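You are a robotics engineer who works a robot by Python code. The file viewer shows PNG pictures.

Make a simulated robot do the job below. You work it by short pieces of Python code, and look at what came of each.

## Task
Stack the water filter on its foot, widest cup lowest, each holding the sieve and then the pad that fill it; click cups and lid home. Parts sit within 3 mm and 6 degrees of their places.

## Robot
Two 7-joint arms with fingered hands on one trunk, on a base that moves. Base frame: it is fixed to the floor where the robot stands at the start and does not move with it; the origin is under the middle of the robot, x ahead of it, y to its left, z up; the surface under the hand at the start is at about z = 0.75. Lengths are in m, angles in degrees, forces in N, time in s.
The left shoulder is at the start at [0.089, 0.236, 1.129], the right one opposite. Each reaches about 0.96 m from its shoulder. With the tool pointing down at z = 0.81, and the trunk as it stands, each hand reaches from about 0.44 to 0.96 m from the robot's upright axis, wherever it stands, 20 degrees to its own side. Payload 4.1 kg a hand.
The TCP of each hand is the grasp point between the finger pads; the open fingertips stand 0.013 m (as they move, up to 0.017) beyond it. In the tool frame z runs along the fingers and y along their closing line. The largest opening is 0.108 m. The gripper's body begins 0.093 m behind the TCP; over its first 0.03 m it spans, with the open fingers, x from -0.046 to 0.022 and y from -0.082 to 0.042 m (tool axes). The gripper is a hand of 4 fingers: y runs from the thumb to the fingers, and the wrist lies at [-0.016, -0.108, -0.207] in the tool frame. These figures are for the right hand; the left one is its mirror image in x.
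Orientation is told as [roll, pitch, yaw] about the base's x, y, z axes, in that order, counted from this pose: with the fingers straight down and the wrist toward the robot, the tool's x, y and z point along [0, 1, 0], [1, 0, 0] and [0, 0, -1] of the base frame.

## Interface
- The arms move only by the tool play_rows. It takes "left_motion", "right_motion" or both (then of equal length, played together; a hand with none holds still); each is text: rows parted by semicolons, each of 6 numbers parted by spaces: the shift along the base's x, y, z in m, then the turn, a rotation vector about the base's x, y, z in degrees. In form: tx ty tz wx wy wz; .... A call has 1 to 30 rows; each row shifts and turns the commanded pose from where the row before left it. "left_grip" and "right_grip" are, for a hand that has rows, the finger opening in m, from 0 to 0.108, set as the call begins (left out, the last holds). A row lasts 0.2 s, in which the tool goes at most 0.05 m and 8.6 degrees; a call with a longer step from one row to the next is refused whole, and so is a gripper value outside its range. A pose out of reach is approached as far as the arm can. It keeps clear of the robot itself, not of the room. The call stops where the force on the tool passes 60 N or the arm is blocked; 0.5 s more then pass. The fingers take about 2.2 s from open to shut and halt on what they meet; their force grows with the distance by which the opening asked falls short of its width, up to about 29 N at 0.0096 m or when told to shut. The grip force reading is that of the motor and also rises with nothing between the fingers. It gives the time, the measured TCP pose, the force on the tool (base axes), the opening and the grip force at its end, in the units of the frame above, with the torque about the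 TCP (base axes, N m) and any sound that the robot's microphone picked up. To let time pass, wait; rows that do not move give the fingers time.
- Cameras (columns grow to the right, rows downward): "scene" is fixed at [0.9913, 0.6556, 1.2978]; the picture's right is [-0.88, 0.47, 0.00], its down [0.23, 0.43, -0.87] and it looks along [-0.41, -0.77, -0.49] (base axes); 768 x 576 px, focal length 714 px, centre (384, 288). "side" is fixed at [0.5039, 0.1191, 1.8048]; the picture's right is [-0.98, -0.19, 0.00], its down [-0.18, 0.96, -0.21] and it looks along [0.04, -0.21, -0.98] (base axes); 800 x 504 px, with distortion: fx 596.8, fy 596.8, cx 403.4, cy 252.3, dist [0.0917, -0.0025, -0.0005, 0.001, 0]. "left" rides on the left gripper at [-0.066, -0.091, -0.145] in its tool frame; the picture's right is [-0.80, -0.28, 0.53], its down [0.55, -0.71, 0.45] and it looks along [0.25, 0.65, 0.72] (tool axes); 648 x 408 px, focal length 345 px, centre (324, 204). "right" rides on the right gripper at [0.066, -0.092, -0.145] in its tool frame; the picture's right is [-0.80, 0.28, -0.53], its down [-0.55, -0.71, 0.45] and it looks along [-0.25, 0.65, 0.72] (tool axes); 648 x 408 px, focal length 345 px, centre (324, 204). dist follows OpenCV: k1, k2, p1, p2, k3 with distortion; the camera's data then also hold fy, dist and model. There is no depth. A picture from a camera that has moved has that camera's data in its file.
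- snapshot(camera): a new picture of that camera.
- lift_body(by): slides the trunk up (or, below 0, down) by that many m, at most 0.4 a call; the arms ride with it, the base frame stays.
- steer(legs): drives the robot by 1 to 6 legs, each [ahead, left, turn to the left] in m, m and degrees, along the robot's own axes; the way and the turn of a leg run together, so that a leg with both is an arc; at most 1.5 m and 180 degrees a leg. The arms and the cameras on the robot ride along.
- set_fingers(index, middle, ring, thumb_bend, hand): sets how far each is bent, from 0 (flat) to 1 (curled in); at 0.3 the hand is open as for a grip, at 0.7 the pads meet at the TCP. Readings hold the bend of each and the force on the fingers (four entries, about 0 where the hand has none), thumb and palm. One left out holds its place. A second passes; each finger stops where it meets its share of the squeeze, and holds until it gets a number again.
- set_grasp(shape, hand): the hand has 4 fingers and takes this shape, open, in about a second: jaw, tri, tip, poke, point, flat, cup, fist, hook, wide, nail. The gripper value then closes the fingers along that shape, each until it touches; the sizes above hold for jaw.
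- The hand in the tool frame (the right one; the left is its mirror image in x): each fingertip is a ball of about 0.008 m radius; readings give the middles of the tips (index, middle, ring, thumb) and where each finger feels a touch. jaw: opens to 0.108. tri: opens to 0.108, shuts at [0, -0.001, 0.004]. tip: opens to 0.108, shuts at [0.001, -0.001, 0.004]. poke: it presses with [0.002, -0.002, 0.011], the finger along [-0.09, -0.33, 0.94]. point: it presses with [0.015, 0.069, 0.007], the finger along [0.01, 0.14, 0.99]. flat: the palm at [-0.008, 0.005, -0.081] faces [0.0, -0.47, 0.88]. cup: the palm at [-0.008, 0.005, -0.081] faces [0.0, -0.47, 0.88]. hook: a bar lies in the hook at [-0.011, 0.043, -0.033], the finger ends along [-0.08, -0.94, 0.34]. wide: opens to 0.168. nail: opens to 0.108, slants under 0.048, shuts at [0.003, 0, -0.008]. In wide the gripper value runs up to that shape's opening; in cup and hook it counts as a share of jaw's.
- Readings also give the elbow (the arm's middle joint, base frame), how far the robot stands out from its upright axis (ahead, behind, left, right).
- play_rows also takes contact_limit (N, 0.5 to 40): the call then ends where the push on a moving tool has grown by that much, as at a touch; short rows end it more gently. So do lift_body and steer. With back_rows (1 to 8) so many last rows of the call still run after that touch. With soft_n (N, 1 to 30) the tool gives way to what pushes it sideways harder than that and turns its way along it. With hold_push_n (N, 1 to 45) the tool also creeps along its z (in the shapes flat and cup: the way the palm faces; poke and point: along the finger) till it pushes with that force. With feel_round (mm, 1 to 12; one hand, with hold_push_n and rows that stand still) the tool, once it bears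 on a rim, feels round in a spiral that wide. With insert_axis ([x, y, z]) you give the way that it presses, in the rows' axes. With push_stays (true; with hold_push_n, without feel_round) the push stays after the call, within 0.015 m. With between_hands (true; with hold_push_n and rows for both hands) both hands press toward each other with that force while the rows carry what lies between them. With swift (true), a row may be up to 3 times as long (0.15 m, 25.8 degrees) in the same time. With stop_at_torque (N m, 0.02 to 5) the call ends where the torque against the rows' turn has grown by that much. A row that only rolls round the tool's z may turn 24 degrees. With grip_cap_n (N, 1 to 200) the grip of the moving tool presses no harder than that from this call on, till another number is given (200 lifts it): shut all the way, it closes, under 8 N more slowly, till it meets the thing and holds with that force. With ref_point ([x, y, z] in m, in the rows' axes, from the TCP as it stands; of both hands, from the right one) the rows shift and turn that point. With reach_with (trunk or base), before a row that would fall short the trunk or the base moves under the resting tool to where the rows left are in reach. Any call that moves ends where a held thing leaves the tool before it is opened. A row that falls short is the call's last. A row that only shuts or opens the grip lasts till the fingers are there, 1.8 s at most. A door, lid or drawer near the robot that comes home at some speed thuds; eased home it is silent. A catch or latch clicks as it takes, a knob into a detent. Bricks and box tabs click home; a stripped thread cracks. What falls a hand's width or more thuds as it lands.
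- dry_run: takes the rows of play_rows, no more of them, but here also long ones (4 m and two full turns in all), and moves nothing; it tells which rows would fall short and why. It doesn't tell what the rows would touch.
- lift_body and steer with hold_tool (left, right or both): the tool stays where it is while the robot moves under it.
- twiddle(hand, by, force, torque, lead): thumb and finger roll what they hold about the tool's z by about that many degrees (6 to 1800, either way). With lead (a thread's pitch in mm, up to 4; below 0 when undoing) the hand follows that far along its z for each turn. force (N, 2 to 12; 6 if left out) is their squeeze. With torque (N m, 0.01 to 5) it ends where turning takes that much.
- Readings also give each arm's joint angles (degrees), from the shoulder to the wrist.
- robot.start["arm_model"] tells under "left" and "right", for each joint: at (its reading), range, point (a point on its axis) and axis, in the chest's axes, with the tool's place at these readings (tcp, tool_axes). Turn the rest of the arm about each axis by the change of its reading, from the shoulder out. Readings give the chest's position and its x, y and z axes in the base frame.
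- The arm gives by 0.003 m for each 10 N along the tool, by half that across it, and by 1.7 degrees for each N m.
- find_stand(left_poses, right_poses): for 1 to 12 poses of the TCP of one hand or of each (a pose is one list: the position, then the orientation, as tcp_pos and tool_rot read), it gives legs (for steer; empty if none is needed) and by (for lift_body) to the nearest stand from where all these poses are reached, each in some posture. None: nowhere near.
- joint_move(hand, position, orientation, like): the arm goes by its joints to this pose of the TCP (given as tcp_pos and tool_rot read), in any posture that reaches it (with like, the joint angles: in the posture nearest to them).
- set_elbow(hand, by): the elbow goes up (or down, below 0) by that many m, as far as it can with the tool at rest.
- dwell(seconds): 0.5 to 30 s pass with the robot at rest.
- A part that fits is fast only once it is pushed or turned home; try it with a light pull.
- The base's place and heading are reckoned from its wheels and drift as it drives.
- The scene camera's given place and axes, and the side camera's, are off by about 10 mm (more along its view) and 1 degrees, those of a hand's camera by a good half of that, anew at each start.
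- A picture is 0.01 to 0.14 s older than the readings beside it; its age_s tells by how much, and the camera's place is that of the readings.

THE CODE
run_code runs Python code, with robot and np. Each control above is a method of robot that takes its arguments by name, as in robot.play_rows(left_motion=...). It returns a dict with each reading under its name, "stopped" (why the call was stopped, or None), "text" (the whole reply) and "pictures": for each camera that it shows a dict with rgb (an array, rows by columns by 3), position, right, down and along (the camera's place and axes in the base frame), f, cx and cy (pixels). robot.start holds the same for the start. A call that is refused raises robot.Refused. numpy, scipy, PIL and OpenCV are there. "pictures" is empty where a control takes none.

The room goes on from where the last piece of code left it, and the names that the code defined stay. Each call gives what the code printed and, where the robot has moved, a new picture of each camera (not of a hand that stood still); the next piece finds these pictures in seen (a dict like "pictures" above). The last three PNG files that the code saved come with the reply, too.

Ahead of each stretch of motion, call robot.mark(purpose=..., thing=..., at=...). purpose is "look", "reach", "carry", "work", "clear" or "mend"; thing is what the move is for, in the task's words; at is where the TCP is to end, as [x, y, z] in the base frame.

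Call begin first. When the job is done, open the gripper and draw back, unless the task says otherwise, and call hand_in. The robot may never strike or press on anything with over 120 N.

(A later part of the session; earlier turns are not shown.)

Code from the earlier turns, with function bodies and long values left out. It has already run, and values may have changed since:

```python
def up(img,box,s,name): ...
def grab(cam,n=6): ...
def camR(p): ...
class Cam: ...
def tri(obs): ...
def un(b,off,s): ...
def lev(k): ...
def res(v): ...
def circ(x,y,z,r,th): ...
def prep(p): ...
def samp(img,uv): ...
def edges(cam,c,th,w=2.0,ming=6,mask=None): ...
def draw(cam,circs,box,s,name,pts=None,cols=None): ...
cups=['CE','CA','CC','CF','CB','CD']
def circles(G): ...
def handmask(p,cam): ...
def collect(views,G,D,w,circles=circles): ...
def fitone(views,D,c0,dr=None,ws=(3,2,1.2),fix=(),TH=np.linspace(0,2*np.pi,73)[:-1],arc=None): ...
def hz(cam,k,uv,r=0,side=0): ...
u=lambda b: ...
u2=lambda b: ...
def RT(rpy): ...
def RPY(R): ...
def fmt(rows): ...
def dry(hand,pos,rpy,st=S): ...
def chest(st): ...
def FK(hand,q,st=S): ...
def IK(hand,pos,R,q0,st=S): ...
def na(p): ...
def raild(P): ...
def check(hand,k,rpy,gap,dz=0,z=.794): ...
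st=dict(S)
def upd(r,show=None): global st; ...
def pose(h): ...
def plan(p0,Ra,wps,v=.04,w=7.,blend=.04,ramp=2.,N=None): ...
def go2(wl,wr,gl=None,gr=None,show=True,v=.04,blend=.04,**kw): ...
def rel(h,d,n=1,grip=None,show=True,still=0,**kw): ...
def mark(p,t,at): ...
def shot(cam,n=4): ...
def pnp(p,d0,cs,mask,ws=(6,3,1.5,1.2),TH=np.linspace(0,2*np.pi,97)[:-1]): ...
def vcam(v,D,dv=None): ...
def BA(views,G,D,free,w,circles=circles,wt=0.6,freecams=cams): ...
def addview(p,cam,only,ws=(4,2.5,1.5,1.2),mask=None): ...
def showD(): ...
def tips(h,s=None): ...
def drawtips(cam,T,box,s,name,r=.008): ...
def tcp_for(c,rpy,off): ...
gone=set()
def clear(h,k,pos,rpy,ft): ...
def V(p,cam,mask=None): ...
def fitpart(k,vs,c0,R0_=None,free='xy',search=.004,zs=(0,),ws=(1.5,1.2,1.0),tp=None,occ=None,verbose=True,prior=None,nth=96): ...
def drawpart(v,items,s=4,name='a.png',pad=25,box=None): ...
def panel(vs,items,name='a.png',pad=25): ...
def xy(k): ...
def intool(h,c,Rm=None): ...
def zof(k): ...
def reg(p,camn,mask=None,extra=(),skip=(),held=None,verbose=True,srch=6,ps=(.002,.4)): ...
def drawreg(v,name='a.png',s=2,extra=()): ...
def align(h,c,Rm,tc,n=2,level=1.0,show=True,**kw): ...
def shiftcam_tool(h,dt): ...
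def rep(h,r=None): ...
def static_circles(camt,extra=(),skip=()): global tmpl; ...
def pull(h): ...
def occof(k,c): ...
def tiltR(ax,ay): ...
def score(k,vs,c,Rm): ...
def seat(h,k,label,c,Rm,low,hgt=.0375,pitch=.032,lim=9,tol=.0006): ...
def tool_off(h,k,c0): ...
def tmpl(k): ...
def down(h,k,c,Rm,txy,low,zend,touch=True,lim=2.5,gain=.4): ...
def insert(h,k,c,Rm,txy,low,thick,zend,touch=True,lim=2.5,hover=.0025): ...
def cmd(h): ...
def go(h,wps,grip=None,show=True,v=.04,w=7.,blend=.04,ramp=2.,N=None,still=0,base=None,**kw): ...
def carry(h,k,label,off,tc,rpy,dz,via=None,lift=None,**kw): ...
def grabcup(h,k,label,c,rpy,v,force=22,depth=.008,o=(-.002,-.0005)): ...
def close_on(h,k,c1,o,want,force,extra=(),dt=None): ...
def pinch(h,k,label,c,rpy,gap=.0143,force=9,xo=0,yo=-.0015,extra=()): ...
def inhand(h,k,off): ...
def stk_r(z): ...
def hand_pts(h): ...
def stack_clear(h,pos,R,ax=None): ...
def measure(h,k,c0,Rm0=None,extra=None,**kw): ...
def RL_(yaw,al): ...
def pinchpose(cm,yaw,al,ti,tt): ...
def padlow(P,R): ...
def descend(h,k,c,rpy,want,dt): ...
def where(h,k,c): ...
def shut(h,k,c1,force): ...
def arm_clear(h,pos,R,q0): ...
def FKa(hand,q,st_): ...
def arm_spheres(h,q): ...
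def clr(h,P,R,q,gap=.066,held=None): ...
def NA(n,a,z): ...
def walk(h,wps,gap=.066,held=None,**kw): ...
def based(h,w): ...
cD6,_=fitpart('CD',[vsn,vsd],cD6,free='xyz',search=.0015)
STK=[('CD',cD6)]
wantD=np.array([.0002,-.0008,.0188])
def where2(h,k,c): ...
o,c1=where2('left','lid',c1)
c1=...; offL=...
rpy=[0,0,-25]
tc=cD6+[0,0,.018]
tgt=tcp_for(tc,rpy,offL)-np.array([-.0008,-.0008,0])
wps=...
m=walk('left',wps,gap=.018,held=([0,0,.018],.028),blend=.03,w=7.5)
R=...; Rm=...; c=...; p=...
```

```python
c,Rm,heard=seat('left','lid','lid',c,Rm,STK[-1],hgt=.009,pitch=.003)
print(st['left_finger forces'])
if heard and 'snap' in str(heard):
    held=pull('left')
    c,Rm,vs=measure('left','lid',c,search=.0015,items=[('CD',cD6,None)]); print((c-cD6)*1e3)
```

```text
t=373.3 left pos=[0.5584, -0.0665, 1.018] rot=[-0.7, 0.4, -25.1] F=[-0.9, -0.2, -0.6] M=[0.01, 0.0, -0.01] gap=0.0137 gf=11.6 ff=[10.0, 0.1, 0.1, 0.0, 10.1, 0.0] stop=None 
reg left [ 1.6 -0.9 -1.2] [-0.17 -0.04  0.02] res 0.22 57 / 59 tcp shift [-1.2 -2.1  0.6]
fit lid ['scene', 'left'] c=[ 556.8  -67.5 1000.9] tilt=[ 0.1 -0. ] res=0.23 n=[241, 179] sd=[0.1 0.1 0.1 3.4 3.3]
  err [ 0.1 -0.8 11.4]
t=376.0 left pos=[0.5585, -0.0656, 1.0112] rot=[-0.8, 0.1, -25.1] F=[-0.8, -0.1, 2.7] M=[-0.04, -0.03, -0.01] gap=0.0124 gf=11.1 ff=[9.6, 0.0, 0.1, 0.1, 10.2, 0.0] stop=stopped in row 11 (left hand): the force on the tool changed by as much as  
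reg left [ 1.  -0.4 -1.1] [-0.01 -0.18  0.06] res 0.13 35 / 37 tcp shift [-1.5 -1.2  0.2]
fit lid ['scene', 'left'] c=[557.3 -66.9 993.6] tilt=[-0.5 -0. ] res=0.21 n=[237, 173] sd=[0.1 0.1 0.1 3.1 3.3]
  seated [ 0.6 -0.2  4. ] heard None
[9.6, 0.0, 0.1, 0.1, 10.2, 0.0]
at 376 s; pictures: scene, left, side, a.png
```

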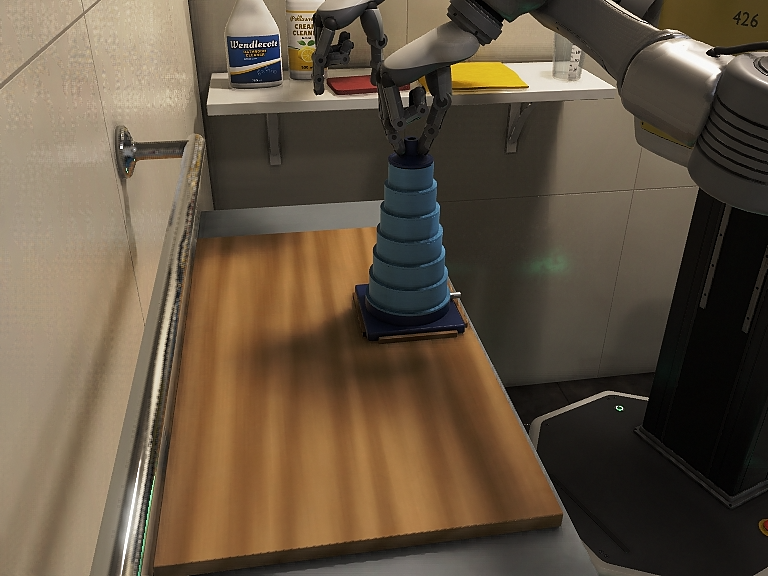

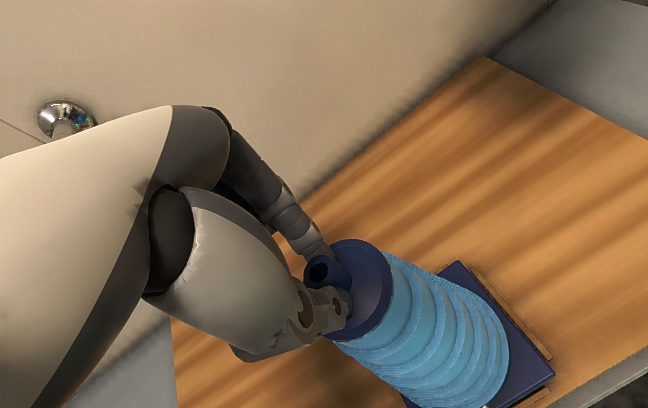

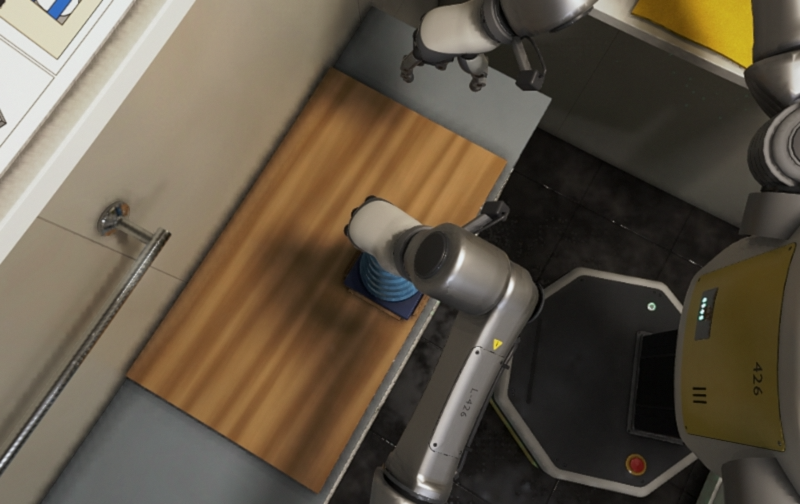

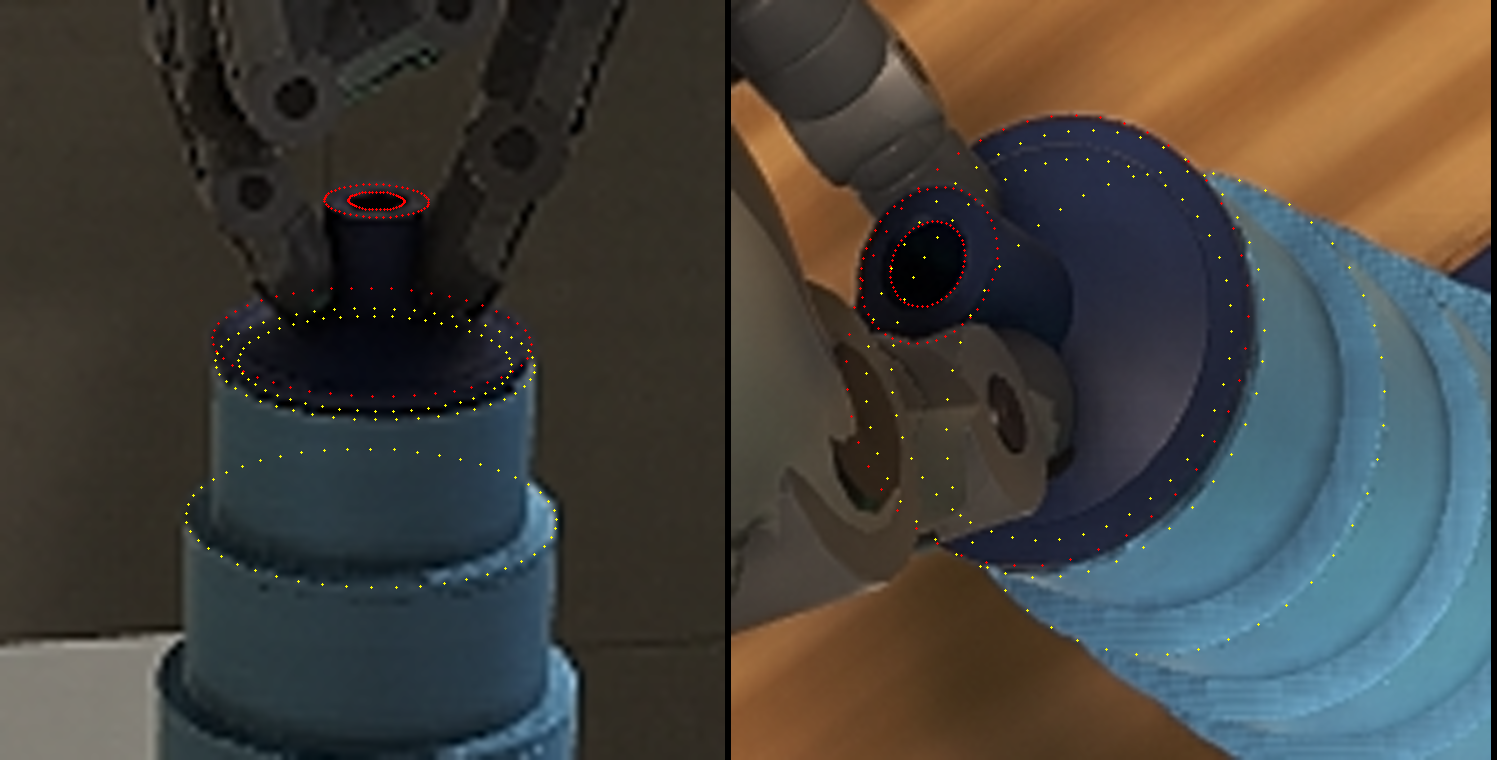

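```python
mark('work','lid',pose('left')[0]-[0,0,.002])
r=upd(robot.play_rows(left_motion=fmt([[-.0003,0,-.001,0,0,0]]+[[0,0,-.001,0,0,0]]*11),contact_limit=14),'left')
heard=r.get('heard'); print(r['text'][:500])
c,Rm,vs=measure('left','lid',c,search=.001,zs=(-.002,-.001,0),items=[('CD',cD6,None)]); print((c-cD6)*1e3,heard,st['left_fingertips'],st.get('left_touch'))
```

```text
t=378.4 left pos=[0.5583, -0.0645, 1.0096] rot=[-0.9, 0.0, -25.1] F=[-0.5, -0.7, 2.8] M=[-0.05, -0.01, 0.02] gap=0.0125 gf=11.4 ff=[10.3, 0.1, 0.0, 0.0, 10.1, 0.0] stop=stopped in row 10 (left hand): the force on the tool changed by as much as  {'heard': 'snap'}
time: 378.4
left_tcp_pos: [0.5583, -0.0645, 1.0096]
left_tool_rot: [-0.9, 0.0, -25.1]
left_force: [-0.5, -0.7, 2.8]
left_moment: [-0.05, -0.01, 0.02]
left_finger_gap: 0.0125
left_finger_force: 11.4
left_shape: tip
left_bend: [0.65, 1.0, 1.0, 0.65]
left_finger forces: [10.3, 0.1, 0.0, 0.0, 10.1, 0.0]
left_fingertips: [[-0.0007, 0.0132, 0.0039], [0.009, -0.0018, -0.0631], [0.0268, -0.0042, -0.0711], [-0.0003, -0.0146, 0.0035]]
left_touch: [[-0.0011, 0.008, 0.0052], -, -, [-0.0006, -0.0084, 0.0027]
reg left [0.7 0.  0. ] [ 0.02 -0.09  0.02] res 0.14 34 / 36 tcp shift [-0.6 -0.5 -0.6]
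fit lid ['scene', 'left'] c=[556.8 -66.8 992.4] tilt=[-0.7  0. ] res=0.22 n=[231, 180] sd=[0.1 0.1 0.1 3.1 3.3]
[ 0.13422045 -0.06274565  2.83215148] snap [[-0.0007, 0.0132, 0.0039], [0.009, -0.0018, -0.0631], [0.0268, -0.0042, -0.0711], [-0.0003, -0.0146, 0.0035]] [[-0.0011, 0.008, 0.0052], None, None, [-0.0006, -0.0084, 0.0027]]
at 378 s; pictures: scene, side, a.png
```

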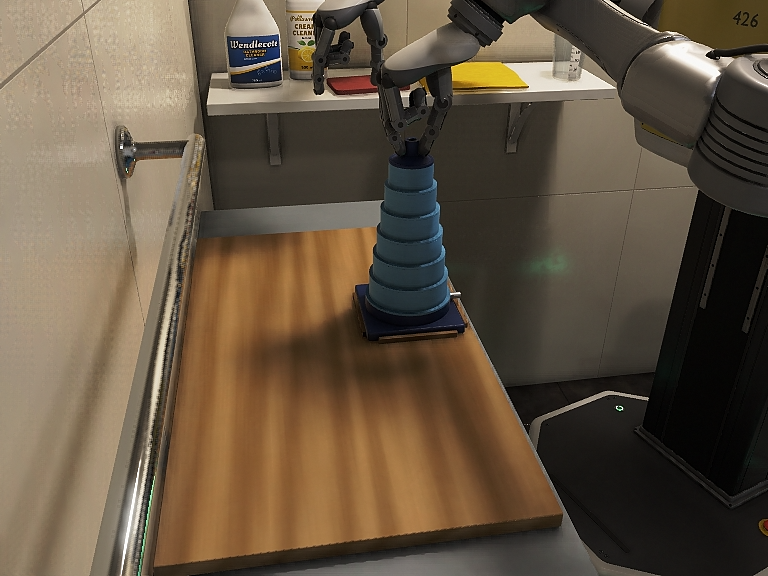

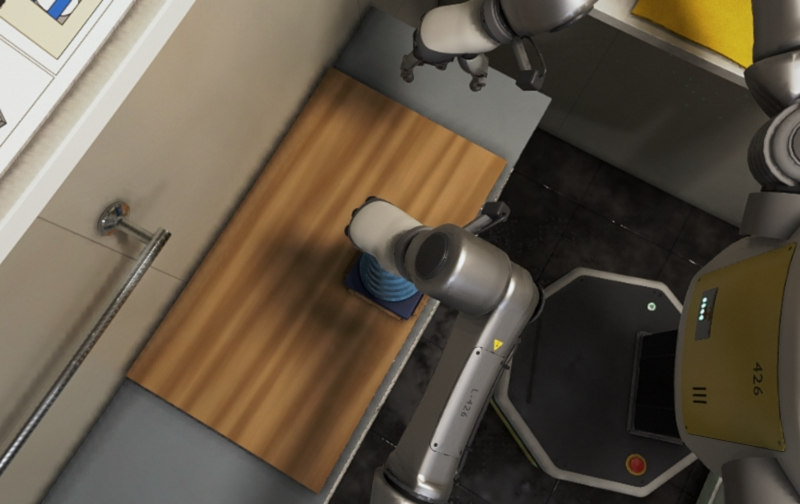

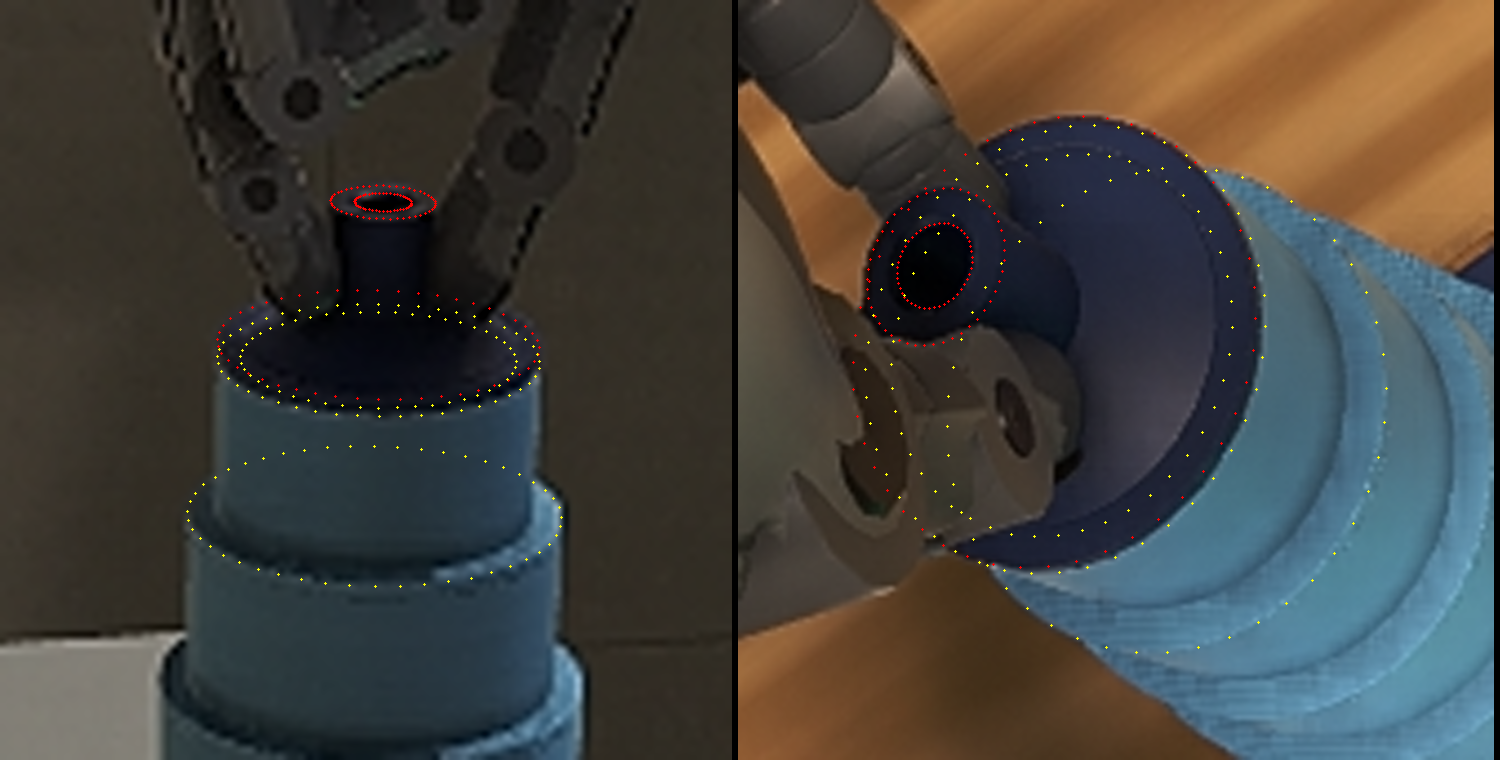

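```python
z0=pose('left')[0][2]
r=upd(robot.play_rows(left_motion=fmt([[0,0,.001,0,0,0]]*6),contact_limit=4.5),'left')
print('rose',(pose('left')[0][2]-z0)*1e3,r.get('heard'),r['stopped'])
c,Rm,vs=measure('left','lid',c,search=.001,zs=(-.001,0,.001,.002,.003),items=[('CD',cD6,None)]); print((c-cD6)*1e3)
```

```text
t=380.2 left pos=[0.5581, -0.0644, 1.0112] rot=[-0.9, 0.1, -25.1] F=[-0.5, 0.2, -2.2] M=[0.01, -0.01, 0.05] gap=0.0114 gf=11.4 ff=[9.2, 0.0, 0.0, 0.1, 9.2, 0.0] stop=stopped in row 6 (left hand): the force on the tool changed by as much as w 
rose 1.6000000000000458 None stopped in row 6 (left hand): the force on the tool changed by as much as was asked; the commanded pose now lies on the row's line, as far along as the tool got
reg left [ 0.7 -0.9 -0.7] [-0.06 -0.14  0.03] res 0.13 33 / 37 tcp shift [-0.7 -1.5  0.4]
fit lid ['scene', 'left'] c=[556.5 -66.7 992.5] tilt=[-0.9 -0.1] res=0.21 n=[243, 181] sd=[0.1 0.1 0.1 3.1 3.4]
[-0.17757864  0.00529758  2.99280681]
at 380 s; pictures: scene, side, a.png
```

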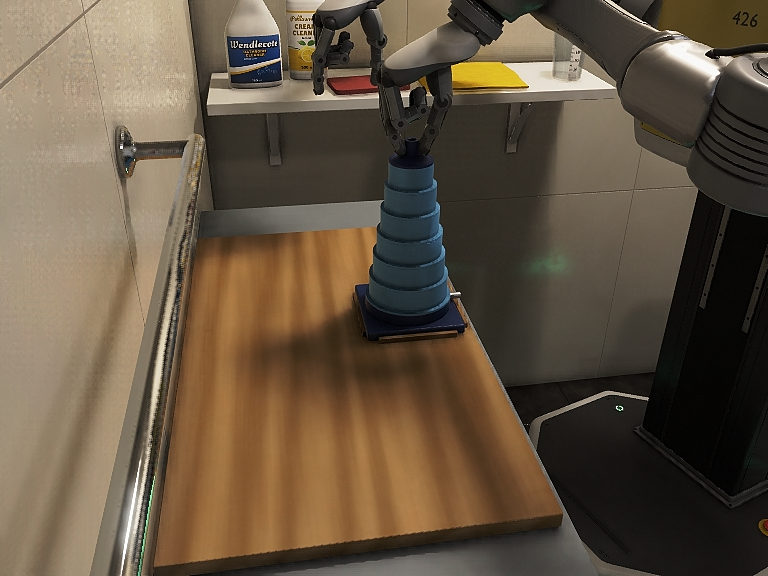

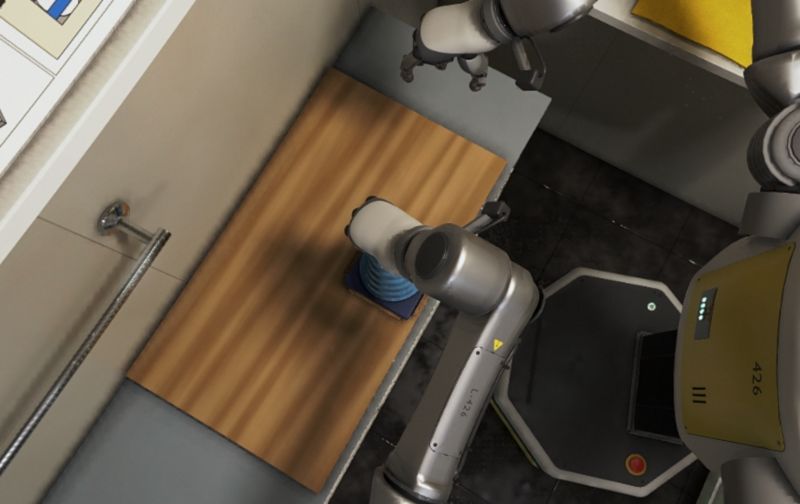

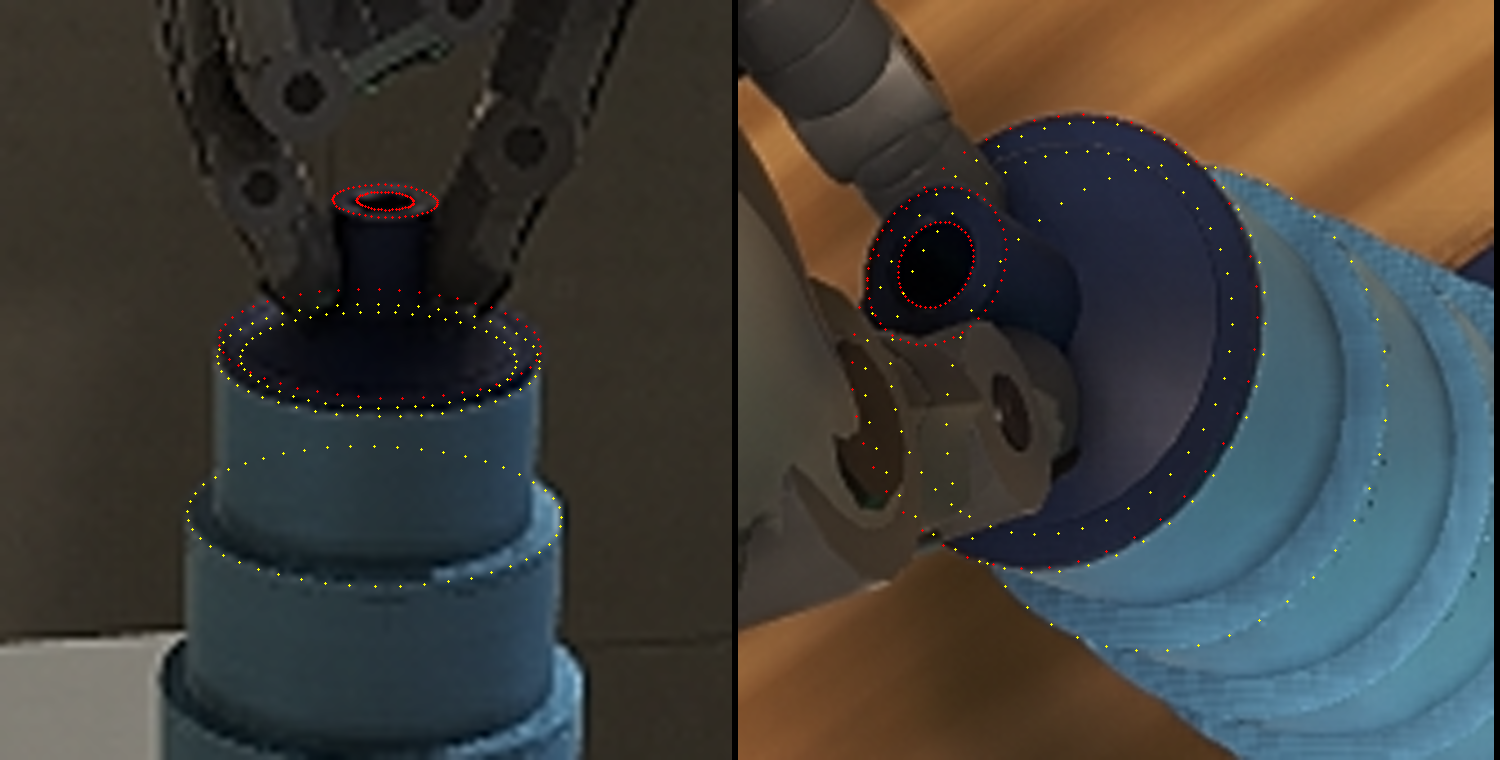

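```python
restL=np.array([.53,.25,1.05])
mark('clear','lid',restL)
rel('left',[0,0,0],n=1,grip=.036)
print(st['left_fingertips'],st['left_finger forces']); assert max(st['left_finger forces'])<1
go('left',[(cmd('left')+[0,0,.062],None,.02),(restL,[0,0,0])],grip=.08,blend=.018)
vsn,vsd=V(shot('scene',4),'scene'),V(shot('side',4),'side')
cl,Rl=fitpart('lid',[vsn,vsd],c,free='xyzab',search=.001)
items=[('lid',cl,Rl)]; z=cD6[2]
print(cups)
for i,k in enumerate(cups[::-1]):
    r_=.053-.005*cups.index(k); zr=cD6[2]-.0317*i
    tp=([(.002 if i else 0,r_)],[])
    occ=[(cD6[0],cD6[1],0,r_-.005,zr,zr+.032)] if i else [(cD6[0],cD6[1],0,.028,zr+.001,zr+.004)]
    occ+=[(cD6[0],cD6[1],0,r_-.005*j,zr+.0317*(j-1),zr+.0317*j) for j in range(2,i+1)]
    ck,Rk=fitpart(k,[vsn,vsd],np.r_[cD6[:2],zr],free='xyz',search=.001,tp=tp,occ=occ)
from PIL import Image
a=Image.fromarray(vsn['p']['rgb'] if 'p' in vsn else shot('scene',2)['rgb']).crop((330,120,490,360)).resize((640,960),Image.LANCZOS)
b=Image.fromarray(vsd['p']['rgb'] if 'p' in vsd else shot('side',2)['rgb']).crop((325,190,465,340)).resize((896,960),Image.LANCZOS)
im=Image.new('RGB',(1536,960)); im.paste(a,(0,0)); im.paste(b,(640,0)); im.resize((1229,768)).save('a.png')
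```

```text
t=381.9 left pos=[0.5598, -0.0647, 1.0113] rot=[-0.9, 0.1, -25.1] F=[0.6, 0.4, -0.2] M=[0.02, -0.01, 0.0] gap=0.035 gf=0.1 ff=[0.1, 0.0, 0.0, 0.0, 0.0, 0.0] stop=None {'left_mean force': [-0.05, 0.15, -0.58]}
[[-0.0002, 0.0268, 0.0046], [0.009, -0.0039, -0.0518], [0.0266, -0.0081, -0.06], [0.0028, -0.0271, 0.0033]] [0.1, 0.0, 0.0, 0.0, 0.0, 0.0]
t=385.5 left pos=[0.5293, 0.2495, 1.0489] rot=[0.0, -0.1, -0.1] F=[0.0, 1.3, 0.0] M=[0.02, -0.01, -0.01] gap=0.0837 gf=0.0 ff=[0.0, 0.0, 0.0, 0.0, 0.1, 0.0] stop=None 
fit lid ['scene', 'side'] c=[556.7 -66.7 992.6] tilt=[0.  0.1] res=0.13 n=[264, 271] sd=[0.1 0.1 0.1 4.6 4.6]
['CE', 'CA', 'CC', 'CF', 'CB', 'CD']
fit CD ['scene', 'side'] c=[555.4 -68.7 989. ] tilt=[0. 0.] res=0.11 n=[38, 13] sd=[0.4 0.5 0.3]
fit CB ['scene', 'side'] c=[556.  -67.  958.8] tilt=[0. 0.] res=0.12 n=[60, 44] sd=[0.2 0.2 0.2]
fit CF ['scene', 'side'] c=[556.2 -66.8 927.1] tilt=[0. 0.] res=0.13 n=[59, 50] sd=[0.2 0.2 0.2]
fit CC ['scene', 'side'] c=[556.3 -66.7 895.5] tilt=[0. 0.] res=0.13 n=[60, 49] sd=[0.2 0.2 0.2]
fit CA ['scene', 'side'] c=[556.5 -66.7 864. ] tilt=[0. 0.] res=0.13 n=[56, 49] sd=[0.2 0.2 0.3]
fit CE ['scene', 'side'] c=[556.5 -66.8 832.3] tilt=[0. 0.] res=0.12 n=[57, 44] sd=[0.2 0.2 0.3]
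at 386 s; pictures: scene, left, side, a.png
```

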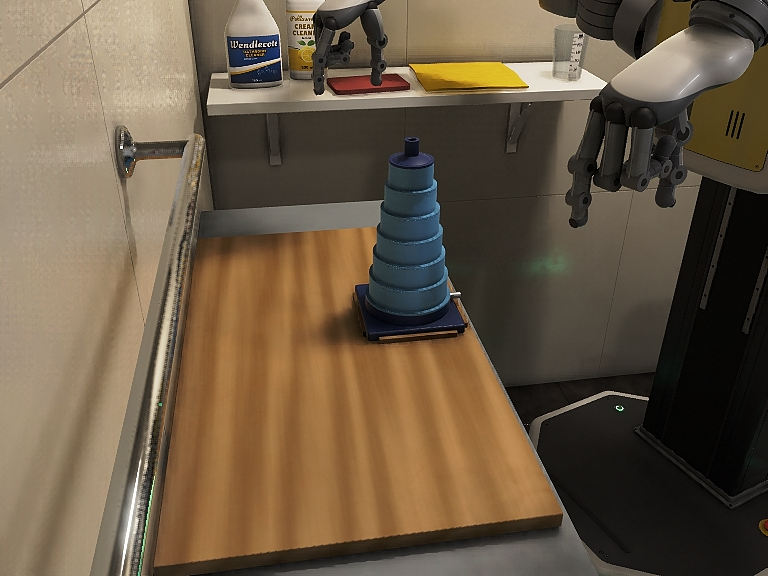

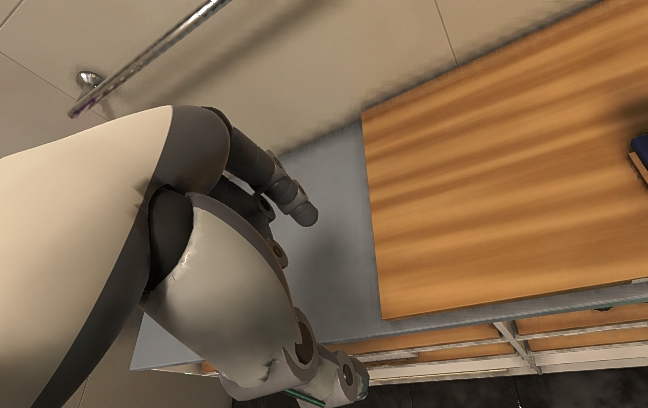

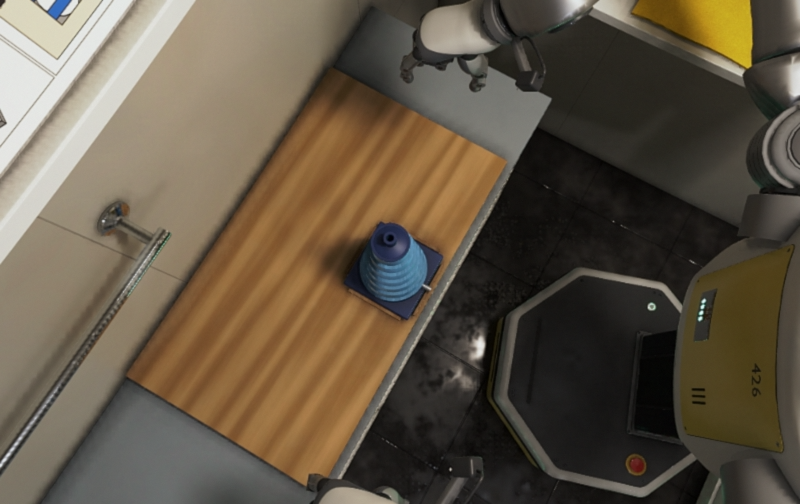

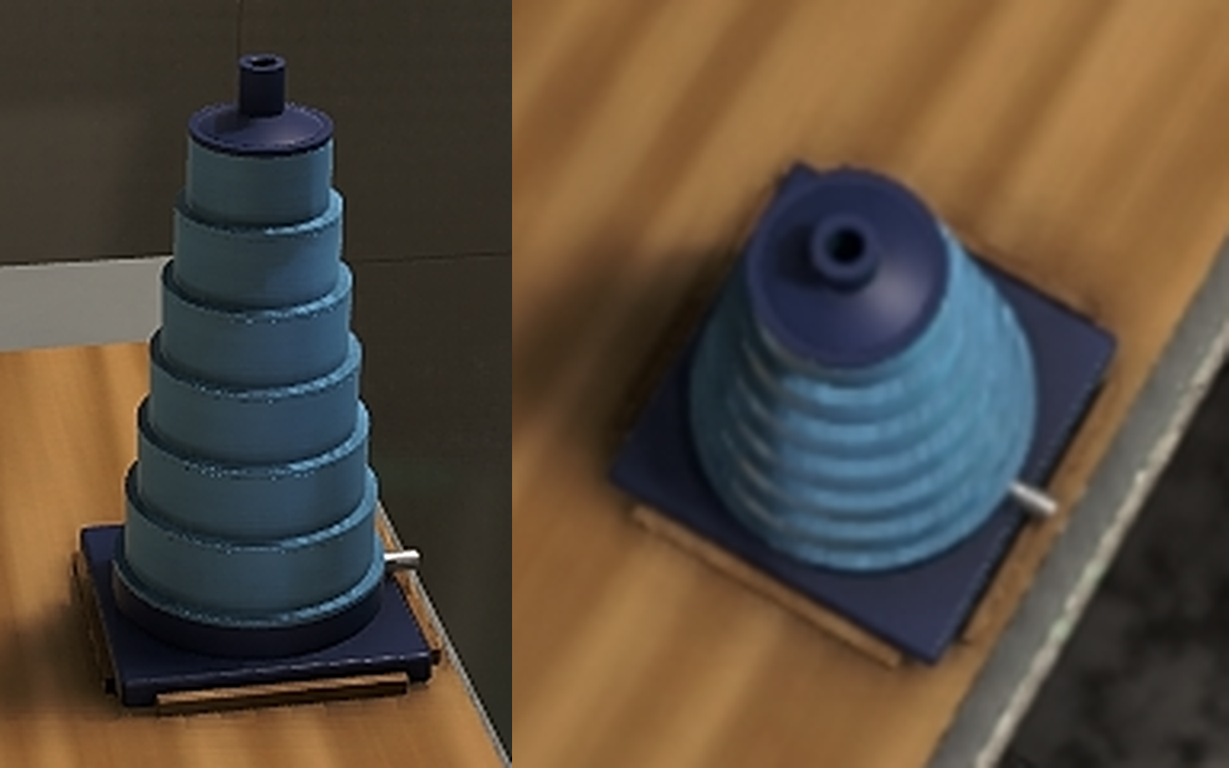

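Request:
hand_in()

```text
Handed in.
```

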